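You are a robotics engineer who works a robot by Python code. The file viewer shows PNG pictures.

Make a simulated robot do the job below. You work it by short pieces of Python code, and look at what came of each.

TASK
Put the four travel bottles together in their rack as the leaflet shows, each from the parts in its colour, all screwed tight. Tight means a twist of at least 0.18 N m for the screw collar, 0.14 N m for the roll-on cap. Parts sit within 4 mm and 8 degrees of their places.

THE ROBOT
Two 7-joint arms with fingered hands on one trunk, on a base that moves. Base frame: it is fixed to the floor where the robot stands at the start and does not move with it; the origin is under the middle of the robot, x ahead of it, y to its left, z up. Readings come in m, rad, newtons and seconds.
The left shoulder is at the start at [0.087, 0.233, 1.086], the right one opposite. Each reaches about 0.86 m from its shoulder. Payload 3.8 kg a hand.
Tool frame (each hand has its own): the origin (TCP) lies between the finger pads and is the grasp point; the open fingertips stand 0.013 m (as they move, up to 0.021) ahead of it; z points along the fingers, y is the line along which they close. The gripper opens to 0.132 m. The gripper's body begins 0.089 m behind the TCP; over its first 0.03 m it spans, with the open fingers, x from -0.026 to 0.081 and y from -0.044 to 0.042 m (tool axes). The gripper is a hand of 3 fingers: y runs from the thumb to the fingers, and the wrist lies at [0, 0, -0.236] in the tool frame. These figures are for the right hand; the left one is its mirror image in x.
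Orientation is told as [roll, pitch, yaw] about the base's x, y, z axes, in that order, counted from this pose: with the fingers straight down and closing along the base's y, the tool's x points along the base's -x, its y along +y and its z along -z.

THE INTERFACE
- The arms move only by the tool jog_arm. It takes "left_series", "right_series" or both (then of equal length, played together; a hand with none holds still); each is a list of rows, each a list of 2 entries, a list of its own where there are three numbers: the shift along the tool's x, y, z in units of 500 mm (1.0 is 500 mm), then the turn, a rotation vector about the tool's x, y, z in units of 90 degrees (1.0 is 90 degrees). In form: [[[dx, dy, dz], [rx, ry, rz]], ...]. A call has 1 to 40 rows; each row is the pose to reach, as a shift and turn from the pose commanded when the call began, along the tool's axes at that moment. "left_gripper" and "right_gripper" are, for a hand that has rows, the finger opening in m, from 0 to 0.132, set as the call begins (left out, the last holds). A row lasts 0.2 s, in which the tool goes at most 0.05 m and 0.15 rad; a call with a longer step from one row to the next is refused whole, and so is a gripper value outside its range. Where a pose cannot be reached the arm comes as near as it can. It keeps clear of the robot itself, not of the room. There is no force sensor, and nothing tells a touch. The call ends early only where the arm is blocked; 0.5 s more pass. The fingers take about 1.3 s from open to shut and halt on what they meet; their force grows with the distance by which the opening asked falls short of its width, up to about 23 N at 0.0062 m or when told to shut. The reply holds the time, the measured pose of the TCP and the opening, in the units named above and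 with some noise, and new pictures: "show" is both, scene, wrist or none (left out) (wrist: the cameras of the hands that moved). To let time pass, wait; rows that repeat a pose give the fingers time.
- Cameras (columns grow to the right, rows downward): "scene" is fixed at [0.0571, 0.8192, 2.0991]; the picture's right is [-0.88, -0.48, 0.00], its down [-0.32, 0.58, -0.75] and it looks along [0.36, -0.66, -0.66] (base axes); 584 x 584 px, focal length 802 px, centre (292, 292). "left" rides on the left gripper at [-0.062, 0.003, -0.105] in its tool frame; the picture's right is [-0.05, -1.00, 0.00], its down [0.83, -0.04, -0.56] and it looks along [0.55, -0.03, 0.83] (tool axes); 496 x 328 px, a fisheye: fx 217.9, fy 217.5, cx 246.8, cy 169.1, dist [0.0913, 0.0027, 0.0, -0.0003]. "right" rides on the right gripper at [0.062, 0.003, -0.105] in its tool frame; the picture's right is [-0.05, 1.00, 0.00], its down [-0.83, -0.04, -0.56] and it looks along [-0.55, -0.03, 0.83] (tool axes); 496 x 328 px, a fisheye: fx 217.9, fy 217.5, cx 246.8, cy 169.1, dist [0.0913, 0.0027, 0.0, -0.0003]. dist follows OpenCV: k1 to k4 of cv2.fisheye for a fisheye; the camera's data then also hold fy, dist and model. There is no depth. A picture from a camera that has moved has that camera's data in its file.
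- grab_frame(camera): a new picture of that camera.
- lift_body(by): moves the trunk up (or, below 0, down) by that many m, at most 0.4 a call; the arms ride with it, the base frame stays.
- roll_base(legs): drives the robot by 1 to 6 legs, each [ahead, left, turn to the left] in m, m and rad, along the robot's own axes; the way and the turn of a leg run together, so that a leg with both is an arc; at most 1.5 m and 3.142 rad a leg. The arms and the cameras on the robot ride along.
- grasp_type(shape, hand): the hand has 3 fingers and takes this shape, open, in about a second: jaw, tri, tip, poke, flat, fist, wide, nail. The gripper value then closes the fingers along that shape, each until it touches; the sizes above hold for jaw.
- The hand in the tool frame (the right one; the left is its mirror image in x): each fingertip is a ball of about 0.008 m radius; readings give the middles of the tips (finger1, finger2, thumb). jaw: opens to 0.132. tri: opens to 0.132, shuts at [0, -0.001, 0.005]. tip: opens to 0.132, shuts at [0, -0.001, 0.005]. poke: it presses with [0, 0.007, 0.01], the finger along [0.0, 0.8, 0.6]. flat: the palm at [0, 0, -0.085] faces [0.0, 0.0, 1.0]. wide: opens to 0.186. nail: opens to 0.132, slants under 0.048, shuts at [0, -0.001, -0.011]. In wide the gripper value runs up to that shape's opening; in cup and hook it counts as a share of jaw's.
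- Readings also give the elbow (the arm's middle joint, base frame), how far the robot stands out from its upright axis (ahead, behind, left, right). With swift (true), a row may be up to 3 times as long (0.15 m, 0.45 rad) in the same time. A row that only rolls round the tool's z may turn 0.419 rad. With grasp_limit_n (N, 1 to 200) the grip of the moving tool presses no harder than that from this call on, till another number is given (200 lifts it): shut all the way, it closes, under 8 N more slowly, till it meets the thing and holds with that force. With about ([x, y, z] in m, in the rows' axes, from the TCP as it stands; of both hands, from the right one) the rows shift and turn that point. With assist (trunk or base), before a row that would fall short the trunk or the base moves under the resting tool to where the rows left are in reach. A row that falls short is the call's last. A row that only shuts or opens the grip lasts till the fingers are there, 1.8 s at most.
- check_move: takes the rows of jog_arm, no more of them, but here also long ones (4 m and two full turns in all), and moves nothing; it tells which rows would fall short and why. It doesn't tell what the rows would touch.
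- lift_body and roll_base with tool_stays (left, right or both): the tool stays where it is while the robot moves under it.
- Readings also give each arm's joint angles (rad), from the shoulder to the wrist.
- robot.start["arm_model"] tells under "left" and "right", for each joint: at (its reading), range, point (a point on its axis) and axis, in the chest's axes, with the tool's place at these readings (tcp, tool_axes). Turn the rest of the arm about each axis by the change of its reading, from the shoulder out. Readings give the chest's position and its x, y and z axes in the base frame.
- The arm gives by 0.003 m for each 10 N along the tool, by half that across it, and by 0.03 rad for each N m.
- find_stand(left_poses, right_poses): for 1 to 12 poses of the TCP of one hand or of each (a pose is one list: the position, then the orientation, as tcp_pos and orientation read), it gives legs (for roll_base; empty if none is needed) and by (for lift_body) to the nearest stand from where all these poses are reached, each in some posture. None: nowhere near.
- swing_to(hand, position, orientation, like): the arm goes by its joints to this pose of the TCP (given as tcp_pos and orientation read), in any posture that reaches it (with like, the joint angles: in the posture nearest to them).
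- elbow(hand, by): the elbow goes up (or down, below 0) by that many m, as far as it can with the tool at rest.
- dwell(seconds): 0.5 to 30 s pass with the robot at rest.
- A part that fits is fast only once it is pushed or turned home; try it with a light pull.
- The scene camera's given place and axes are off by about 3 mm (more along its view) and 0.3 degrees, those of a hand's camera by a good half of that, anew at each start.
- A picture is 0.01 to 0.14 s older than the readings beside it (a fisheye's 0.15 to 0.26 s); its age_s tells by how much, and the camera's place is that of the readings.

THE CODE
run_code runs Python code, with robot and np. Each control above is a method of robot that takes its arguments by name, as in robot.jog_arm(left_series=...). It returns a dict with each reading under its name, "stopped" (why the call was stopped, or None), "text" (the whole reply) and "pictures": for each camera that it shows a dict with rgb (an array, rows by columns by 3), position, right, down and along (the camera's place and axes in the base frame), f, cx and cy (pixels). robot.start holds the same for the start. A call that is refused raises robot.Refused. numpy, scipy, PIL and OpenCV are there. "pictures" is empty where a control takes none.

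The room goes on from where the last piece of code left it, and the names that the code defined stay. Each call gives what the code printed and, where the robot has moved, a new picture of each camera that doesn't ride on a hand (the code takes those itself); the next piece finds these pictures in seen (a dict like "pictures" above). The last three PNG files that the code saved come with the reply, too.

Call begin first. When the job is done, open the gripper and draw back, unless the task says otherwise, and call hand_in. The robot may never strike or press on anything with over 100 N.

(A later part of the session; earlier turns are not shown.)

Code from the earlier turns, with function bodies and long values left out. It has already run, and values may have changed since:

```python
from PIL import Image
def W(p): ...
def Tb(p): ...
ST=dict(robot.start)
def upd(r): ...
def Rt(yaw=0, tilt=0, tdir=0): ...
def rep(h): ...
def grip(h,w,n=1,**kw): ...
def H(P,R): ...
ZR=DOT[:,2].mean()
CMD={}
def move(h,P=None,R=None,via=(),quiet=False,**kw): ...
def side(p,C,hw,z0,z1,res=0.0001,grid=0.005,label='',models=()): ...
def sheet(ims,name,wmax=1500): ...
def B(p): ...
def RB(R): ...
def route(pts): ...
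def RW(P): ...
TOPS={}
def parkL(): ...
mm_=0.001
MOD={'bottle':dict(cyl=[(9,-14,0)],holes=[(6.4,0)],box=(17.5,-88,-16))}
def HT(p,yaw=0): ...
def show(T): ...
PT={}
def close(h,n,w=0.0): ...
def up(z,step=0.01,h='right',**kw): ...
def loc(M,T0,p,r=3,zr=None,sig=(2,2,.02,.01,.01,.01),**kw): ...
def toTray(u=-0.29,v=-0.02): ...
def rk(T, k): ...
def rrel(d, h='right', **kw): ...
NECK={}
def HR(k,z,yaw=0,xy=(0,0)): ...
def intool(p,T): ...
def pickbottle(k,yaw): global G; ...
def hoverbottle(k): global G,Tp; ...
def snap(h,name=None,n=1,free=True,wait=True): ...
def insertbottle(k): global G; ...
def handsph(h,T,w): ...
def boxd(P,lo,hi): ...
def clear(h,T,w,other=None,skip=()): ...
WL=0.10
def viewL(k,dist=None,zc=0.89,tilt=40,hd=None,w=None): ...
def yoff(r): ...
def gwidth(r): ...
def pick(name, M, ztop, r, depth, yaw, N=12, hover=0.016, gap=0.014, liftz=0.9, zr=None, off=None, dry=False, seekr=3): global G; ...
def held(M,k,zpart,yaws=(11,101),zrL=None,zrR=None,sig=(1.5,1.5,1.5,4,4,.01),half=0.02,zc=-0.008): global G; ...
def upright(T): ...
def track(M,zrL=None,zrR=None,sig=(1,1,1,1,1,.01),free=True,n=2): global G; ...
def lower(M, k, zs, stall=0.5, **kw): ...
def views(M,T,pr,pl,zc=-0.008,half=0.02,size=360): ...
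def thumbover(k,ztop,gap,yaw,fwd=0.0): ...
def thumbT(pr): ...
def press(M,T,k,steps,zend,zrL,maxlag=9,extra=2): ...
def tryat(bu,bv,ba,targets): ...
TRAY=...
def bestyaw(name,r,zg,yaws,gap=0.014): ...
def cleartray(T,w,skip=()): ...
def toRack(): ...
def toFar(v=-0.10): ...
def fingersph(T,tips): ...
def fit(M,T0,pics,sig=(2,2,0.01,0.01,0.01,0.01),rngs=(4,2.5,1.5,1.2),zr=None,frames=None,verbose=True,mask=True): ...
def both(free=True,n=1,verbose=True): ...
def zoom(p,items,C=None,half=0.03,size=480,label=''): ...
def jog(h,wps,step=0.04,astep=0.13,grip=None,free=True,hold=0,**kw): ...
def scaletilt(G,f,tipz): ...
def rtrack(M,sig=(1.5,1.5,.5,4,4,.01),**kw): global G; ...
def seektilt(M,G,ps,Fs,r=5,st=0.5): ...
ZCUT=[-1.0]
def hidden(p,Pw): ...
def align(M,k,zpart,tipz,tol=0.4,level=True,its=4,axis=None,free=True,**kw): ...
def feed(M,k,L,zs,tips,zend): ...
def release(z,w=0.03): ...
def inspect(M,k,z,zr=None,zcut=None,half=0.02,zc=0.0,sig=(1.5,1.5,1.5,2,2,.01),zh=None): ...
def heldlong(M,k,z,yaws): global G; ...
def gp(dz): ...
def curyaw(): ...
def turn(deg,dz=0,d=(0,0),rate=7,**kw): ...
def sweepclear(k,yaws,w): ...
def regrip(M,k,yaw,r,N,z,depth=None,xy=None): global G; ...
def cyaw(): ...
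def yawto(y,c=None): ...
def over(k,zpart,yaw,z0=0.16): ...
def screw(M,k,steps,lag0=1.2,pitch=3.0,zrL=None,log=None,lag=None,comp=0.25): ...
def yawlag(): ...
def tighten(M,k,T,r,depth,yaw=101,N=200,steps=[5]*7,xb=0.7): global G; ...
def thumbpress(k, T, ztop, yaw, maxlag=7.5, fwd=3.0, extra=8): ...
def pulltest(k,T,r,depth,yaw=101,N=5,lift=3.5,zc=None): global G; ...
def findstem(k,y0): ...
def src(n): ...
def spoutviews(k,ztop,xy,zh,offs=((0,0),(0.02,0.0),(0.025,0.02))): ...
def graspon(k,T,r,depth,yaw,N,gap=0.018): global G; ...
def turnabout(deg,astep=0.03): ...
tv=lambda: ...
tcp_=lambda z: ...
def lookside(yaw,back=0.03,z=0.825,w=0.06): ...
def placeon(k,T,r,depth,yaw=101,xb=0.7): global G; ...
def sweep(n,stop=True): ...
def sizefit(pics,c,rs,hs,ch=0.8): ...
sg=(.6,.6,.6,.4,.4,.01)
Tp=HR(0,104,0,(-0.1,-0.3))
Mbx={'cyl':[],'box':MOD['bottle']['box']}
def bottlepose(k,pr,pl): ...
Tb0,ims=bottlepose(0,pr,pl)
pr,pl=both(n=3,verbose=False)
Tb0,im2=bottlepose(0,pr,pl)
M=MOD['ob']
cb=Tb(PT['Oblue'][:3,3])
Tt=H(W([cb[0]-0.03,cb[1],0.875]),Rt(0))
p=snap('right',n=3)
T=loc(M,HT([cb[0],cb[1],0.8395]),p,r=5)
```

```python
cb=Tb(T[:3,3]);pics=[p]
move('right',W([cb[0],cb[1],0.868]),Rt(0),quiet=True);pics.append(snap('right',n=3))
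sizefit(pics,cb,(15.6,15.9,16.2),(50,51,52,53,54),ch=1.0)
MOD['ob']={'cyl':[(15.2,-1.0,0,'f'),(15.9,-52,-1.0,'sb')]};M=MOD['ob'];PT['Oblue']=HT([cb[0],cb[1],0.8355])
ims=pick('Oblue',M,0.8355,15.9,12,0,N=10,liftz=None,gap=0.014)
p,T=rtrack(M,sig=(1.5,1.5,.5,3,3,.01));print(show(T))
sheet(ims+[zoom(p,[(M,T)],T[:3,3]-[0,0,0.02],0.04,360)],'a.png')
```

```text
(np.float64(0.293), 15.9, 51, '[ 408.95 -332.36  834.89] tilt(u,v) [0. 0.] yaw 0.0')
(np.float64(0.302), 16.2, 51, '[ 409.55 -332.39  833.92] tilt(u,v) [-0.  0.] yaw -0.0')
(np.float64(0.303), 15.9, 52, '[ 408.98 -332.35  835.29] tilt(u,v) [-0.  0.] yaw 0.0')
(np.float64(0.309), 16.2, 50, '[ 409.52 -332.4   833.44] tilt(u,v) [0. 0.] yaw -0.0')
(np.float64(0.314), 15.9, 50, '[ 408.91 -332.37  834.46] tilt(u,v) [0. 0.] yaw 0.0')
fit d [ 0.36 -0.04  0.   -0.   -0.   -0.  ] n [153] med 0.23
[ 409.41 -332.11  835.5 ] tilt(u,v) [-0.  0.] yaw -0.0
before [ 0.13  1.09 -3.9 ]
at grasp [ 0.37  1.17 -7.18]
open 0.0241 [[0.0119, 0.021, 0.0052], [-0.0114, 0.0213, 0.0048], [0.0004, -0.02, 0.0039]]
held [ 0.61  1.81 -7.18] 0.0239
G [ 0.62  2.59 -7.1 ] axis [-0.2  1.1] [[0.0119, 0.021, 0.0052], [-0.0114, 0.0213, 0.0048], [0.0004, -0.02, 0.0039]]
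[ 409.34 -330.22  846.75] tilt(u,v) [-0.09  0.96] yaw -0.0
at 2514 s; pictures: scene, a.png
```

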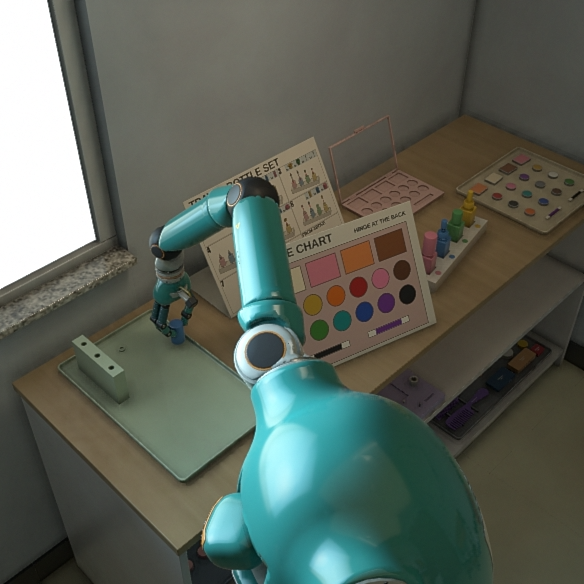

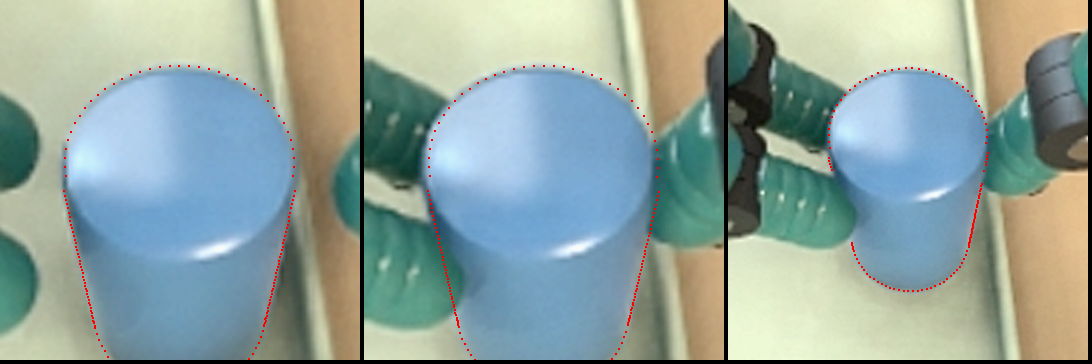

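```python
TRAY.pop('Oblue')
up(1.0,0.025,quiet=True)
move('right',W([0.25,-0.15,1.02]),Rt(30),quiet=True)
toRack()
NECK[1]=HR(1,61.7,0,(0.2,-0.6))
over(1,100+52+12,101);viewL(1)
pr,pl=both(n=3,verbose=False)
Mh={'cyl':[(13.2,-14,-1,'s'),(15.8,-15.3,-14,'b'),(7.4,14,32,'s')]}
Tn=fit(Mh,HR(1,65.6,0,(0.2,-0.6)),[pr,pl],sig=(.7,.7,.3,.3,.3,.01),zr=[(-16,0),None],rngs=(2,1.5,1.2,1));print('collar',rk(Tn,1))
ims=[zoom(q,[(Mh,Tn)],Tn[:3,3],0.03,360) for q in (pr,pl)]
ims+=held(M,1,100+52+5,yaws=(60,101),sig=(1.5,1.5,1.5,2,2,.01),zrL=(-53,-28),half=0.037,zc=-0.037)
sheet(ims,'a.png')
```

```text
base [-0.472 -0.103  1.039]
base [-0.36  -0.915 -0.004]
fit d [-0.35 -0.23  0.32  0.02  0.08 -0.  ] n [56, 85] med 0.29
collar xyz [-0.15 -0.83 65.92] tilt [ 0.08 -0.02] yaw 0.0
fit d [ 0.97 -0.05 -0.07  0.2   1.62  0.  ] n [113, 111, 112, 120] med 0.22
in tool [-0.35  2.54 -7.03] xyz [  0.45  -0.12 156.73] tilt [-0.64  1.73] yaw 89.7 neck xyz [ 0.2 -0.6 61.7] tilt [0. 0.] yaw 0.0
at 2549 s; pictures: scene, a.png
```

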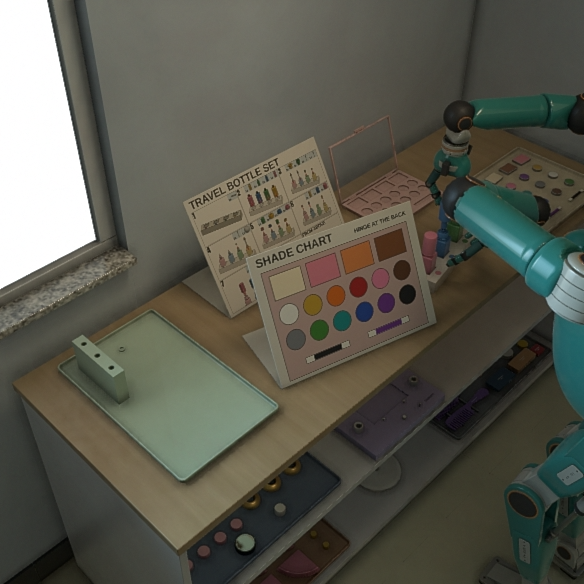

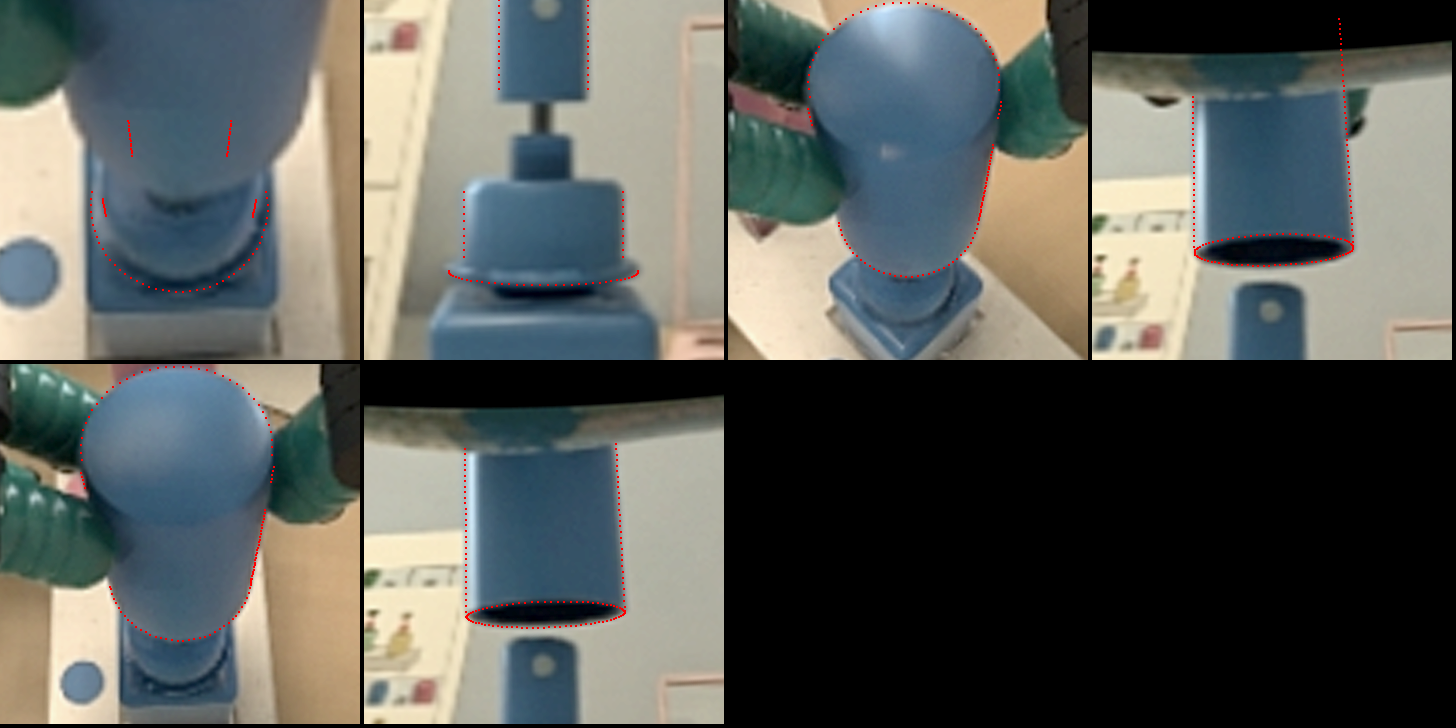

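```python
NECK[1]=HR(1,61.7,0,(0.0,-0.75));kw=dict(sig=sg,zrL=(-53,-28))
T,pr,pl=align(M,1,100+52+2.5,-52,its=5,tol=0.6,**kw)
T,pr,pl=lower(M,1,[5,6,7,7,7],stall=0.5,**kw)
T,pr,pl=align(M,1,65.7+52+2.3,-52,its=7,tol=0.45,**kw)
sheet(views(M,T,pr,pl,-0.043,0.035),'a.png')
```

```text
align tip err [ 1.07 -0.86] tilt 1.77 z 157.01 lag 0.0
align tip err [0.44 0.65] tilt 0.38 z 154.57 lag 0.1
align tip err [ 0.36 -0.3 ] tilt 0.44 z 154.61 lag 0.2
-5 xyz [  0.01  -1.   149.42] tilt [-0.31  0.07] yaw 89.8 G [-0.3  2.6 -7.1] lag -0.1 -0.3
-6 xyz [  0.39  -1.04 143.92] tilt [-0.22  0.07] yaw 89.8 G [-0.3  2.5 -7.2] lag 0.3 -0.2
-7 xyz [  0.04   0.05 136.42] tilt [-0.39 -0.57] yaw 89.7 G [-0.6  2.4 -6.6] lag 0.4 0.7
-7 xyz [ -0.18  -0.39 129.45] tilt [-0.57 -0.86] yaw 89.8 G [-0.2  2.6 -7.1] lag -0.0 -0.1
-7 xyz [  0.12  -0.93 122.93] tilt [-0.63 -1.06] yaw 89.8 G [-0.1  2.5 -7.1] lag 0.5 0.2
align tip err [0.67 0.84] tilt 1.3 z 123.01 lag 0.3
align tip err [-0.44  0.17] tilt 0.16 z 120.02 lag 0.0
align tip err [-0.49  0.16] tilt 0.17 z 120.0 lag -0.0
align tip err [-0.48 -0.12] tilt 0.65 z 120.14 lag -0.0
align tip err [ 0.42 -0.8 ] tilt 0.43 z 120.13 lag 0.0
align tip err [-0.24  0.06] tilt 0.6 z 120.04 lag -0.0
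at 2564 s; pictures: scene, a.png
```

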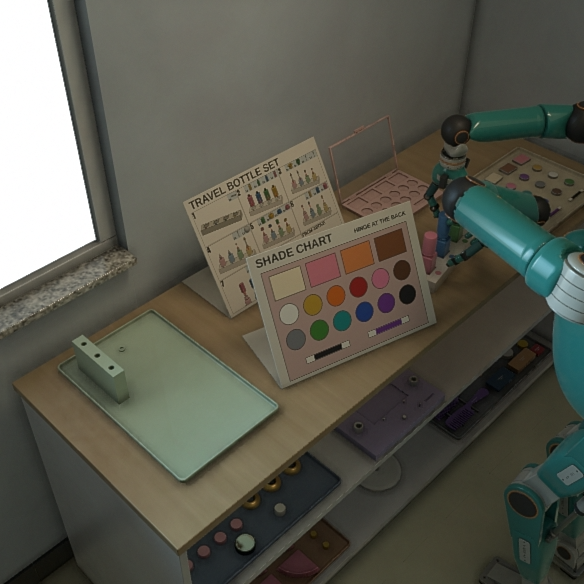

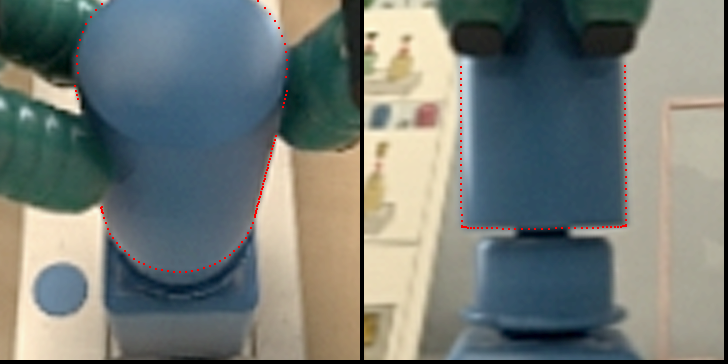

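```python
T,pr,pl=lower(M,1,[2]*10,stall=0.3,**kw)
c_=Tb(NECK[1][:3,3])
sheet(views(M,T,pr,pl,-0.043,0.035)+[side(pl,c_,0.025,0.85,0.90,0.00014)],'a.png')
```

```text
-2 xyz [  0.13  -0.26 117.81] tilt [0.51 0.54] yaw 89.7 G [-0.   2.1 -7.3] lag -0.3 -1.2
-2 xyz [ -0.09  -0.36 115.98] tilt [0.49 0.61] yaw 89.7 G [ 0.1  2.1 -7.6] lag -0.4 -1.3
-2 xyz [  0.03   0.08 113.7 ] tilt [0.48 0.87] yaw 89.7 G [-0.3  2.1 -7. ] lag -0.1 0.9
-2 xyz [  0.15  -0.07 111.69] tilt [0.62 0.73] yaw 89.7 G [-0.1  2.1 -7.4] lag -0.4 -0.2
-2 xyz [  0.6   -0.77 109.59] tilt [0.52 0.58] yaw 89.7 G [-0.2  2.1 -7.3] lag -0.5 -0.0
-2 xyz [  0.15   0.19 108.02] tilt [0.42 0.64] yaw 89.7 G [-0.4  2.1 -6.9] lag 0.4 0.7
-2 xyz [  0.2    0.27 106.08] tilt [0.52 0.64] yaw 89.7 G [-0.2  2.1 -7.2] lag 0.1 0.6
-2 xyz [ -0.02  -0.04 104.71] tilt [0.39 0.36] yaw 89.7 G [-0.1  2.1 -7.5] lag 0.4 -0.4
-2 xyz [  0.17   0.18 103.47] tilt [0.14 0.57] yaw 89.7 G [-0.6  2.1 -7.2] lag 1.5 -0.4
-2 xyz [  0.13   0.43 102.81] tilt [-0.14  0.99] yaw 89.7 G [-1.   2.2 -6.8] lag 3.2 1.3
at 2574 s; pictures: scene, a.png
```

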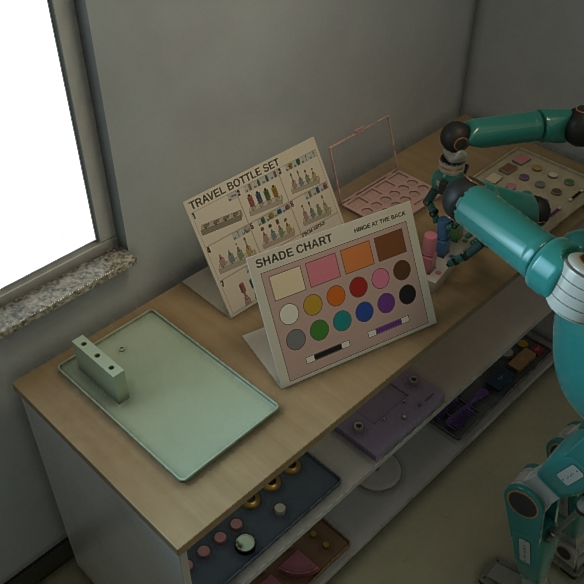

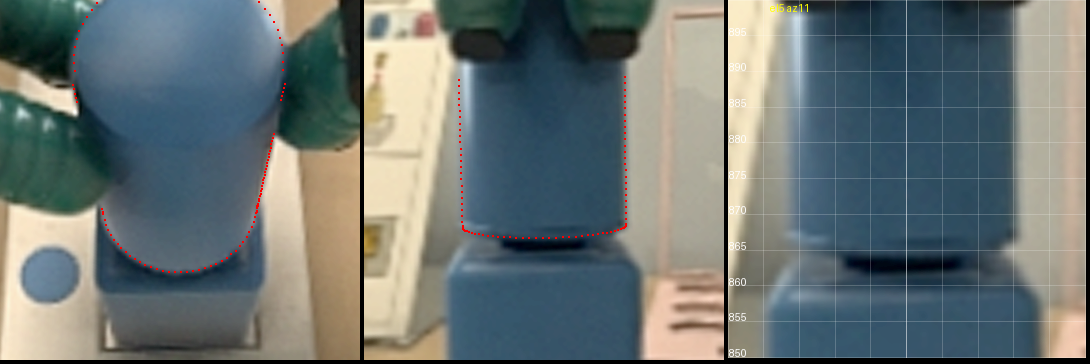

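```python
rrel([0,0,2.8],step=0.0015,free=False,quiet=True)
release(0.14,w=0.045);TOPS[1]=0.105
T,ims=inspect(M,1,103.8,zc=-0.027,half=0.036,sig=(1.5,1.5,.3,1.5,1.5,.01))
pr,pl=both(n=3,verbose=False);s0=side(pl,c_,0.025,0.855,0.925,0.00016)
ims+=thumbpress(1,T,104,101,maxlag=9.5,fwd=3)
T,im2=inspect(M,1,103.8,zc=-0.027,half=0.036,sig=(1.5,1.5,.3,1.5,1.5,.01),zh=0.14)
pr,pl=both(n=3,verbose=False)
sheet(ims+[s0,side(pl,c_,0.025,0.855,0.925,0.00016)],'a.png')
sheet(pulltest(1,T,15.9,depth=12,N=5),'b.png')
```

```text
fit d [-0.27  0.37 -0.19 -0.4  -0.25 -0.  ] n [140, 106] med 0.23
inspect xyz [ -0.27  -0.38 103.61] tilt [-0.25  0.4 ] yaw 0.0
clear {'table': 139, 'chart': 122, 'rack': 101, 'b0': 53, 'b2': 59, 'b3': 126, 'hand': 23}
lag, nail height [(0.0, 104.0), (1.6, 103.7), (3.5, 103.6), (5.1, 103.5), (7.5, 103.9), (9.4, 103.9)]
fit d [ 0.06  0.32 -0.36 -0.53 -0.2   0.  ] n [139, 115] med 0.22
inspect xyz [ -0.22  -0.06 103.44] tilt [-0.2   0.53] yaw 0.0
open 0.0234 [[0.0125, 0.0211, 0.0053], [-0.0119, 0.0213, 0.0051], [-0.0007, -0.02, 0.0042]]
at 2607 s; pictures: scene, a.png, b.png
```

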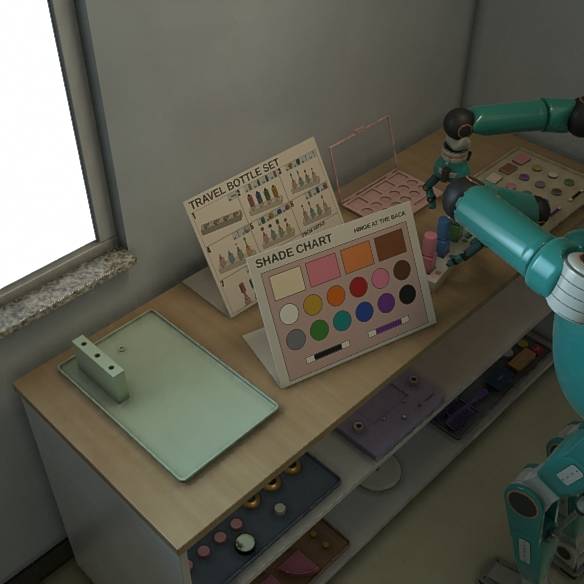

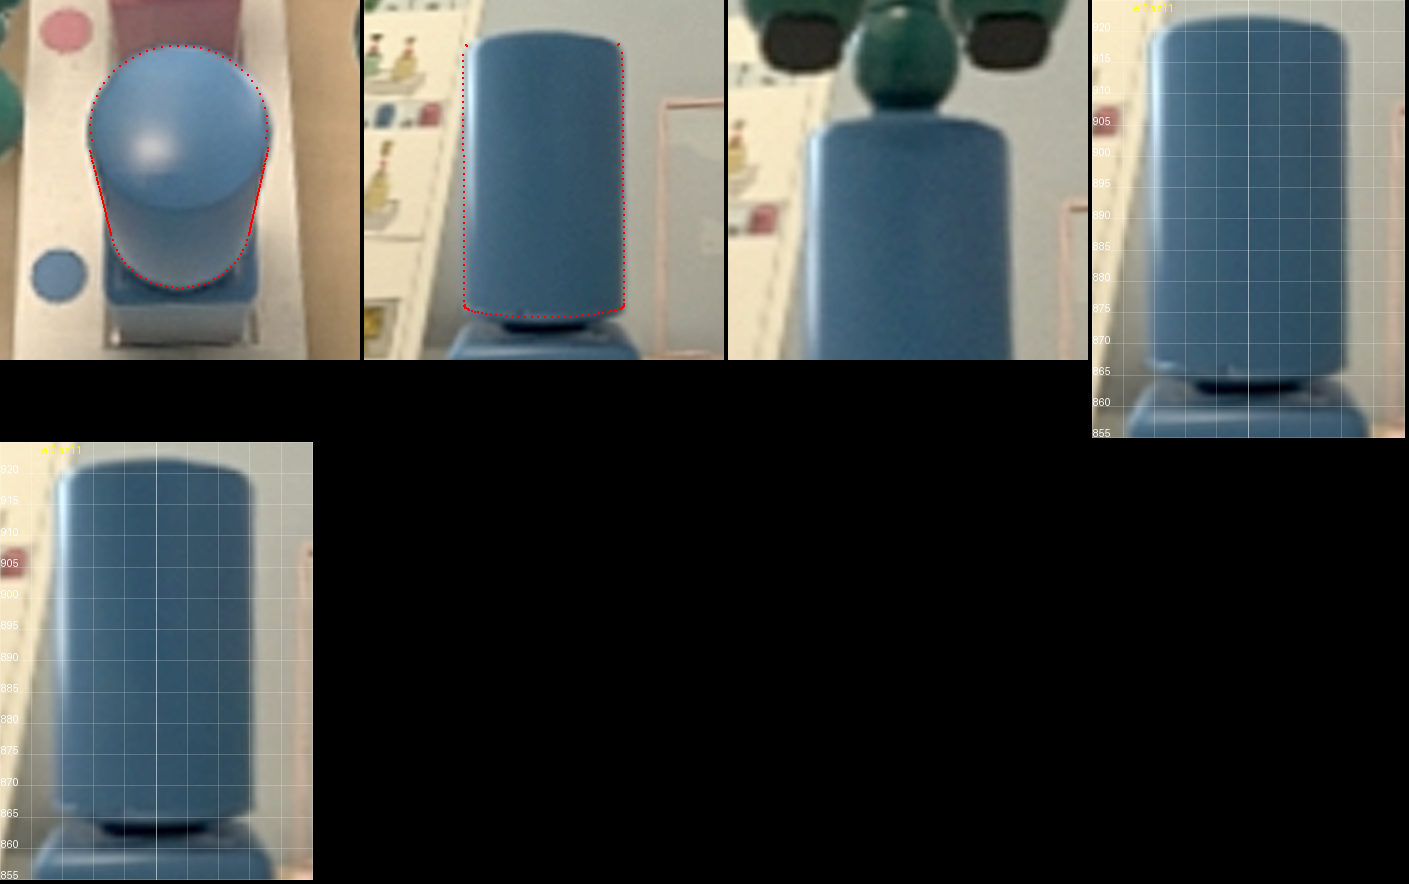

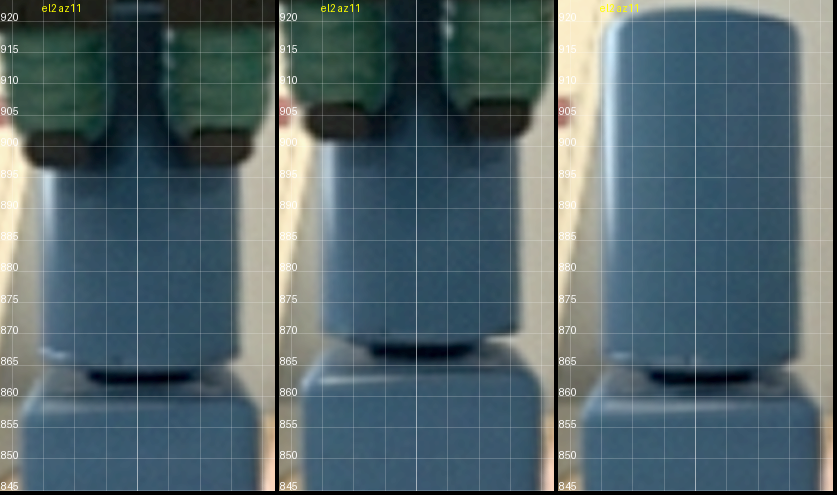

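```python
print(MOD['ycol'],MOD['cap'],MOD['bulb'])
ims=[]
for k,Mk,z in ((2,MOD['cap'],79.7),(3,MOD['ycol'],66.7)):
    move('right',np.r_[CMD['right'][:2,3],ZR+0.15],Rt(101),quiet=True)
    move('right',RW([0,(1.5-k)*0.078,0.15]),Rt(101),quiet=True)
    viewL(k)
    NECK[k]=HR(k,61.7)
    T,im=inspect({'cyl':Mk['cyl']},k,z,zc=-0.005,half=0.04,sig=(1.5,1.5,1,1.5,1.5,.01),zh=0.13);ims+=im
    pr,pl=both(n=3,verbose=False);bottlepose(k,pr,pl)
    ims.append(side(pl,Tb(HR(k,0)[:3,3]),0.03,0.805,0.925,0.00033))
sheet(ims,'a.png')
```

```text
{'cyl': [(12.7, -1, 0, 'f'), (13.2, -14.5, -1, 's'), (12.8, -15.8, -14.5, 'b')], 'holes': [(5.9, 0)]} {'cyl': [(13.1, -30.5, 0, 'fbs')]} {'cyl': [(6.5, -1, 0, 't'), (7, -27, -1, 's')]}
fit d [-1.6  -1.11  0.1   0.13 -0.39 -0.  ] n [94, 83] med 0.17
inspect xyz [-1.6  -1.11 79.8 ] tilt [-0.39 -0.13] yaw -0.0
fit d [-1.36 -1.14 -0.17 -0.33 -0.69 -0.62] n [44, 62] med 0.2
bottle 2 xyz [-1.36 -1.14 61.53] tilt [-0.69  0.34] yaw -0.6
fit d [ 0.55 -0.98 -0.    0.23  1.7   0.  ] n [48, 85] med 0.24
inspect xyz [ 0.55 -0.98 66.7 ] tilt [ 1.7  -0.23] yaw 0.0
fit d [ 1.33 -0.76  1.42 -0.16  2.67 -3.03] n [54, 56] med 0.22
bottle 3 xyz [ 1.33 -0.76 63.12] tilt [2.68 0.09] yaw -3.0
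at 2617 s; pictures: scene, a.png
```

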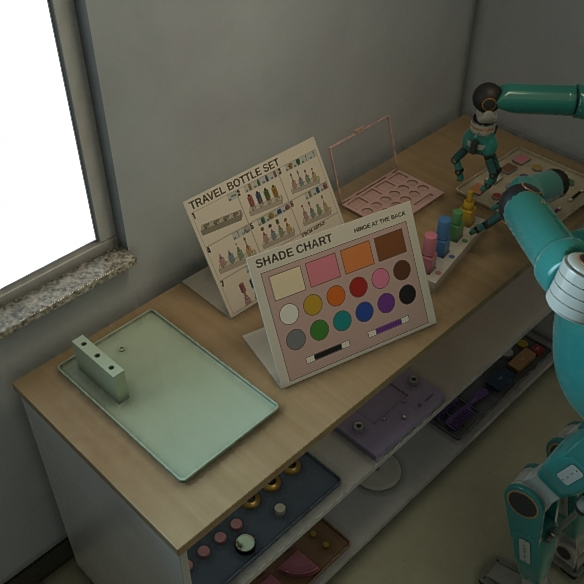

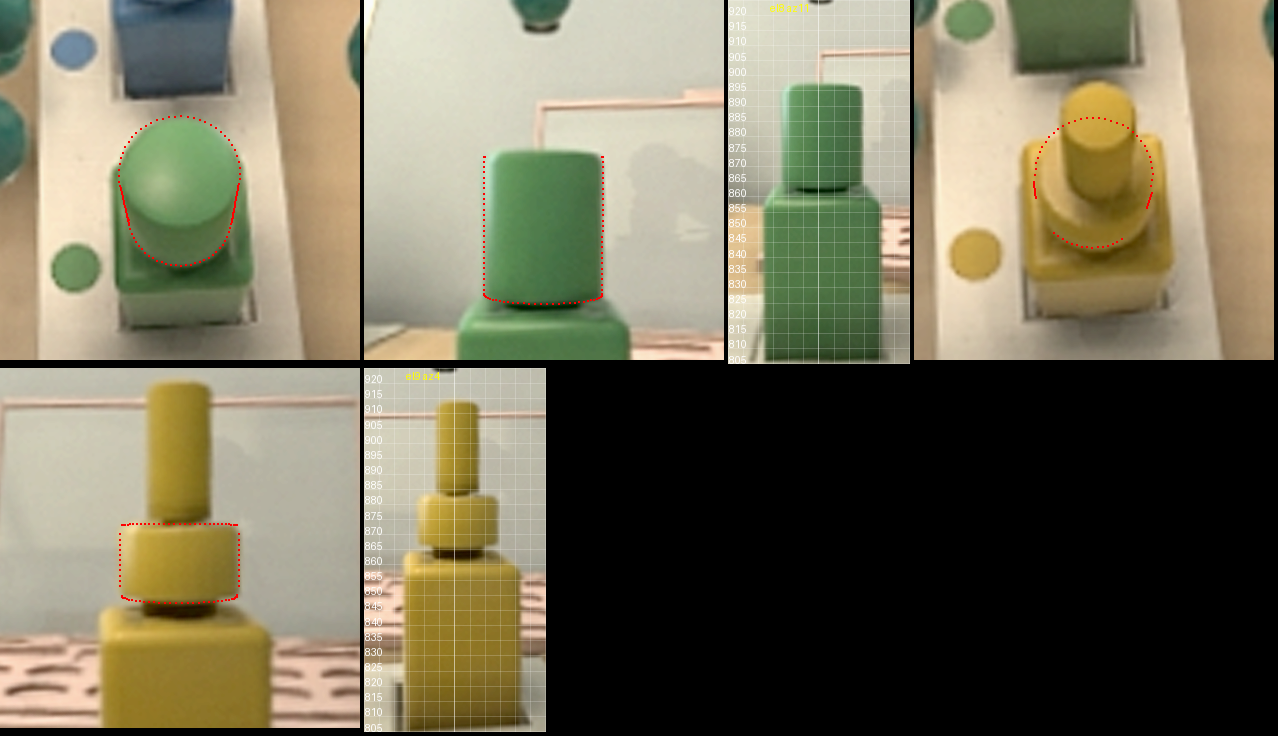

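```python
Tyc=HR(3,66.7,0,(0.2,-0.95))
for y in (101,75):
    R=Rt(y);print(y,clear('right',H(Tyc[:3,3]-R@[0,yoff(13.2)*mm_,-0.0005],R),gwidth(13.2)+0.016,(CMD['left'],WL),skip=[3]))
placeon(3,Tyc,13.2,5.5);free3=sweep(6,False)
for rep_ in range(2):
    placeon(3,Tyc,13.2,5.5);close('right',200);o_=sweep(5)
    print('torque',(-np.radians(o_[:,0]-free3[:len(o_),0])/0.03).round(2),'asym',o_[:,1].round(1))
    grip('right',gwidth(13.2)+0.016,4)
up(ZR+0.13,0.008,quiet=True,free=False)
T,im2=inspect({'cyl':MOD['ycol']['cyl']},3,66.7,zc=0.0,half=0.04,sig=(1.5,1.5,1,1,1,.01),zh=0.13)
sheet(im2,'a.png')
```

```text
101 {'table': 91, 'chart': 264, 'rack': 53, 'b0': 197, 'b1': 119, 'b2': 43, 'hand': 25}
75 {'table': 91, 'chart': 264, 'rack': 53, 'b0': 177, 'b1': 101, 'b2': 29, 'hand': 35}
open 0.018 [[0.0121, 0.0182, 0.0054], [-0.0113, 0.0163, 0.0047], [0.0002, -0.0149, 0.0037]]
torque [-0.16 -0.07  0.26  0.14 -0.08] asym [ 1.9  1.9  1.9 -0.5 -2.4]
open 0.0183 [[0.0122, 0.0167, 0.0049], [-0.0122, 0.0163, 0.0048], [-0.0004, -0.0182, 0.0026]]
torque [-0.21 -0.07  0.15  0.1  -0.06] asym [ 0.4  0.4  0.4 -3.1 -3.1]
fit d [-0.69 -0.45  0.07  0.13  1.18  0.  ] n [49, 82] med 0.25
inspect xyz [-0.69 -0.45 66.77] tilt [ 1.18 -0.13] yaw 0.0
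at 2665 s; pictures: scene, a.png
```

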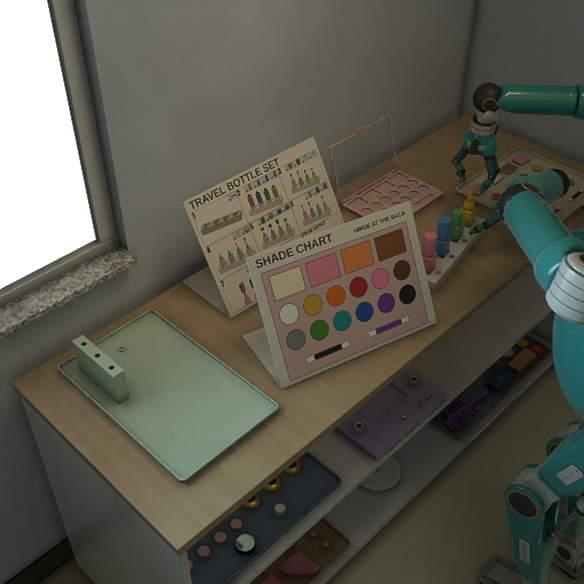

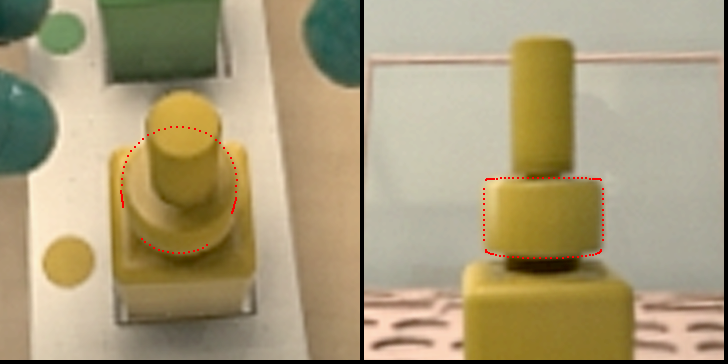

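```python
up(0.99,0.03,quiet=True)
move('right',RW([0.0,0.0,0.20]),Rt(101),grip=0.10,quiet=True)
parkL_ok=False
pr=snap('right',n=3)
i1=zoom(pr,[],RW([0,0,0.05]),0.18,600)
move('right',RW([-0.02,-0.12,0.20]),Rt(30),quiet=True)
parkL()
move('right',B([0.40,-0.24,1.03]),RB(Rt(0)),quiet=True)
route([(-0.55,-0.92,0)])
rep('right');rep('left')
s=robot.grab_frame(camera='scene')['pictures']['scene']['rgb'];s0=robot.start['pictures']['scene']['rgb']
i1.save('a.png')
Image.fromarray(np.hstack([s0,s])).save('b.png')
```

```text
base [-0.55  -0.924  0.002]
right T [-0.1522 -1.162   1.0303] rpy [-0.   0.2  0. ] open 0.0988 q [1.599, 1.346, -1.11, 2.058, 1.796, -1.634, -0.48] elb [-0.314 -1.413  1.241]
left T [-0.1306 -0.7007  1.0304] rpy [  0.2  25.2 179.9] open 0.097 q [1.819, 1.491, -1.415, 2.377, 1.398, -1.299, -0.223] elb [-0.351 -0.425  1.281]
at 2679 s; pictures: scene, a.png, b.png
```

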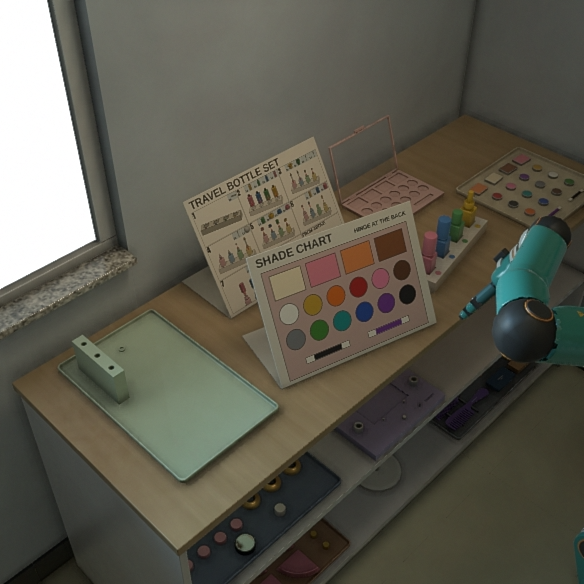

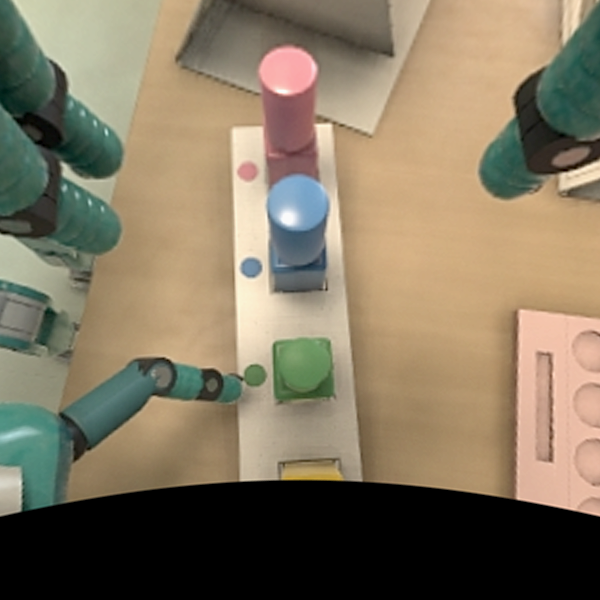

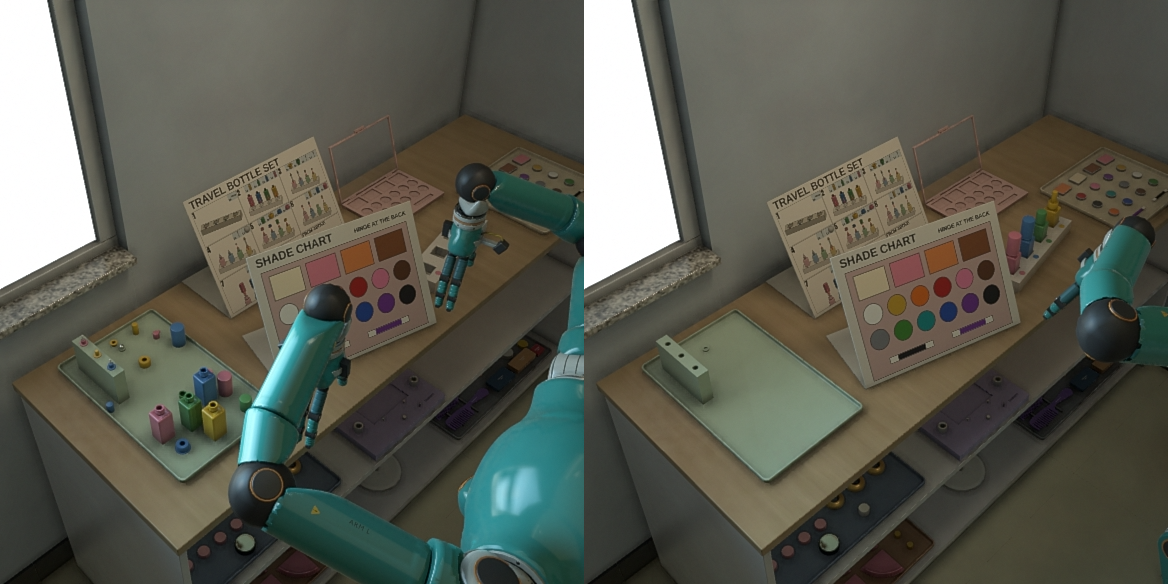

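```python
upd(robot.dwell(seconds=2))
ss=np.mean([robot.grab_frame(camera='scene')['pictures']['scene']['rgb'].astype(float) for _ in range(4)],0)
Image.fromarray(np.clip(ss[170:310,390:520]*1.5,0,255).astype(np.uint8)).resize((780,840),Image.BICUBIC).save('a.png')
print(ST['right_opening'],ST['left_opening'])
```

```text
0.0988 0.097
at 2681 s; pictures: scene, a.png
```

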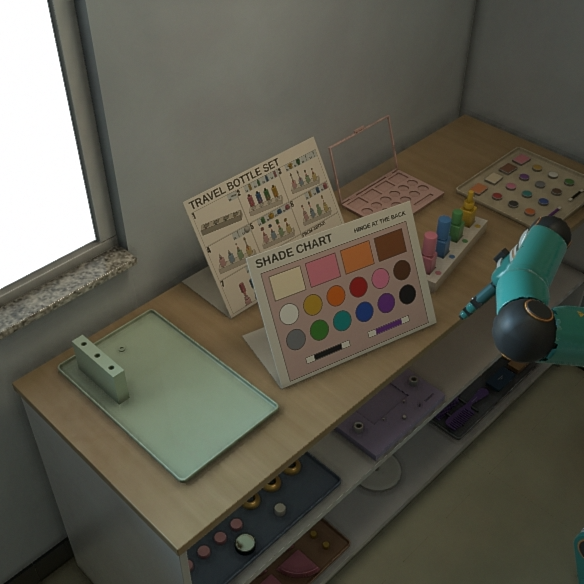

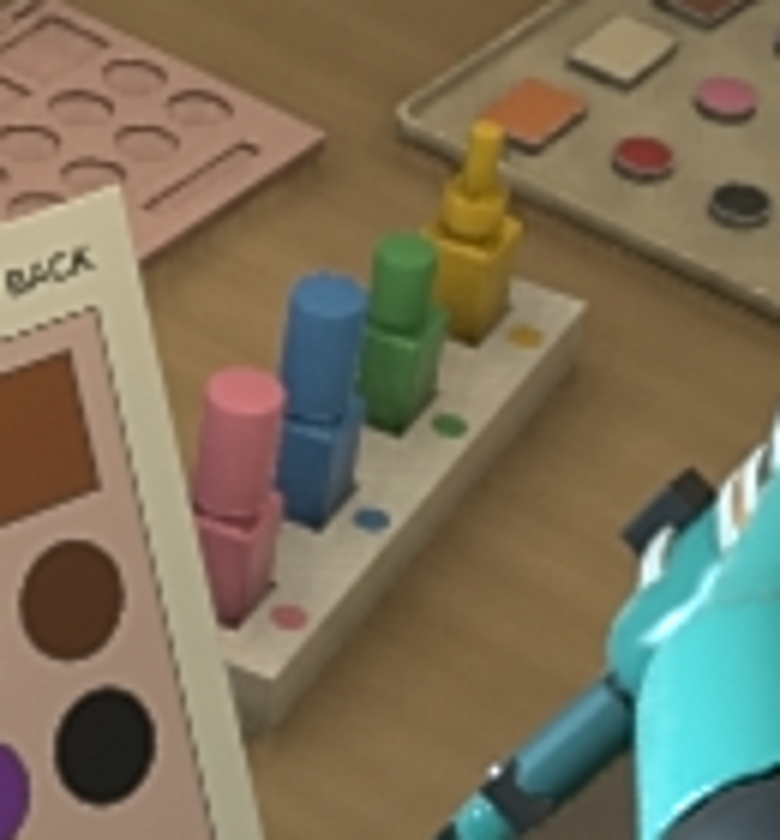

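Request:
hand_in()

```text
Handed in.
```

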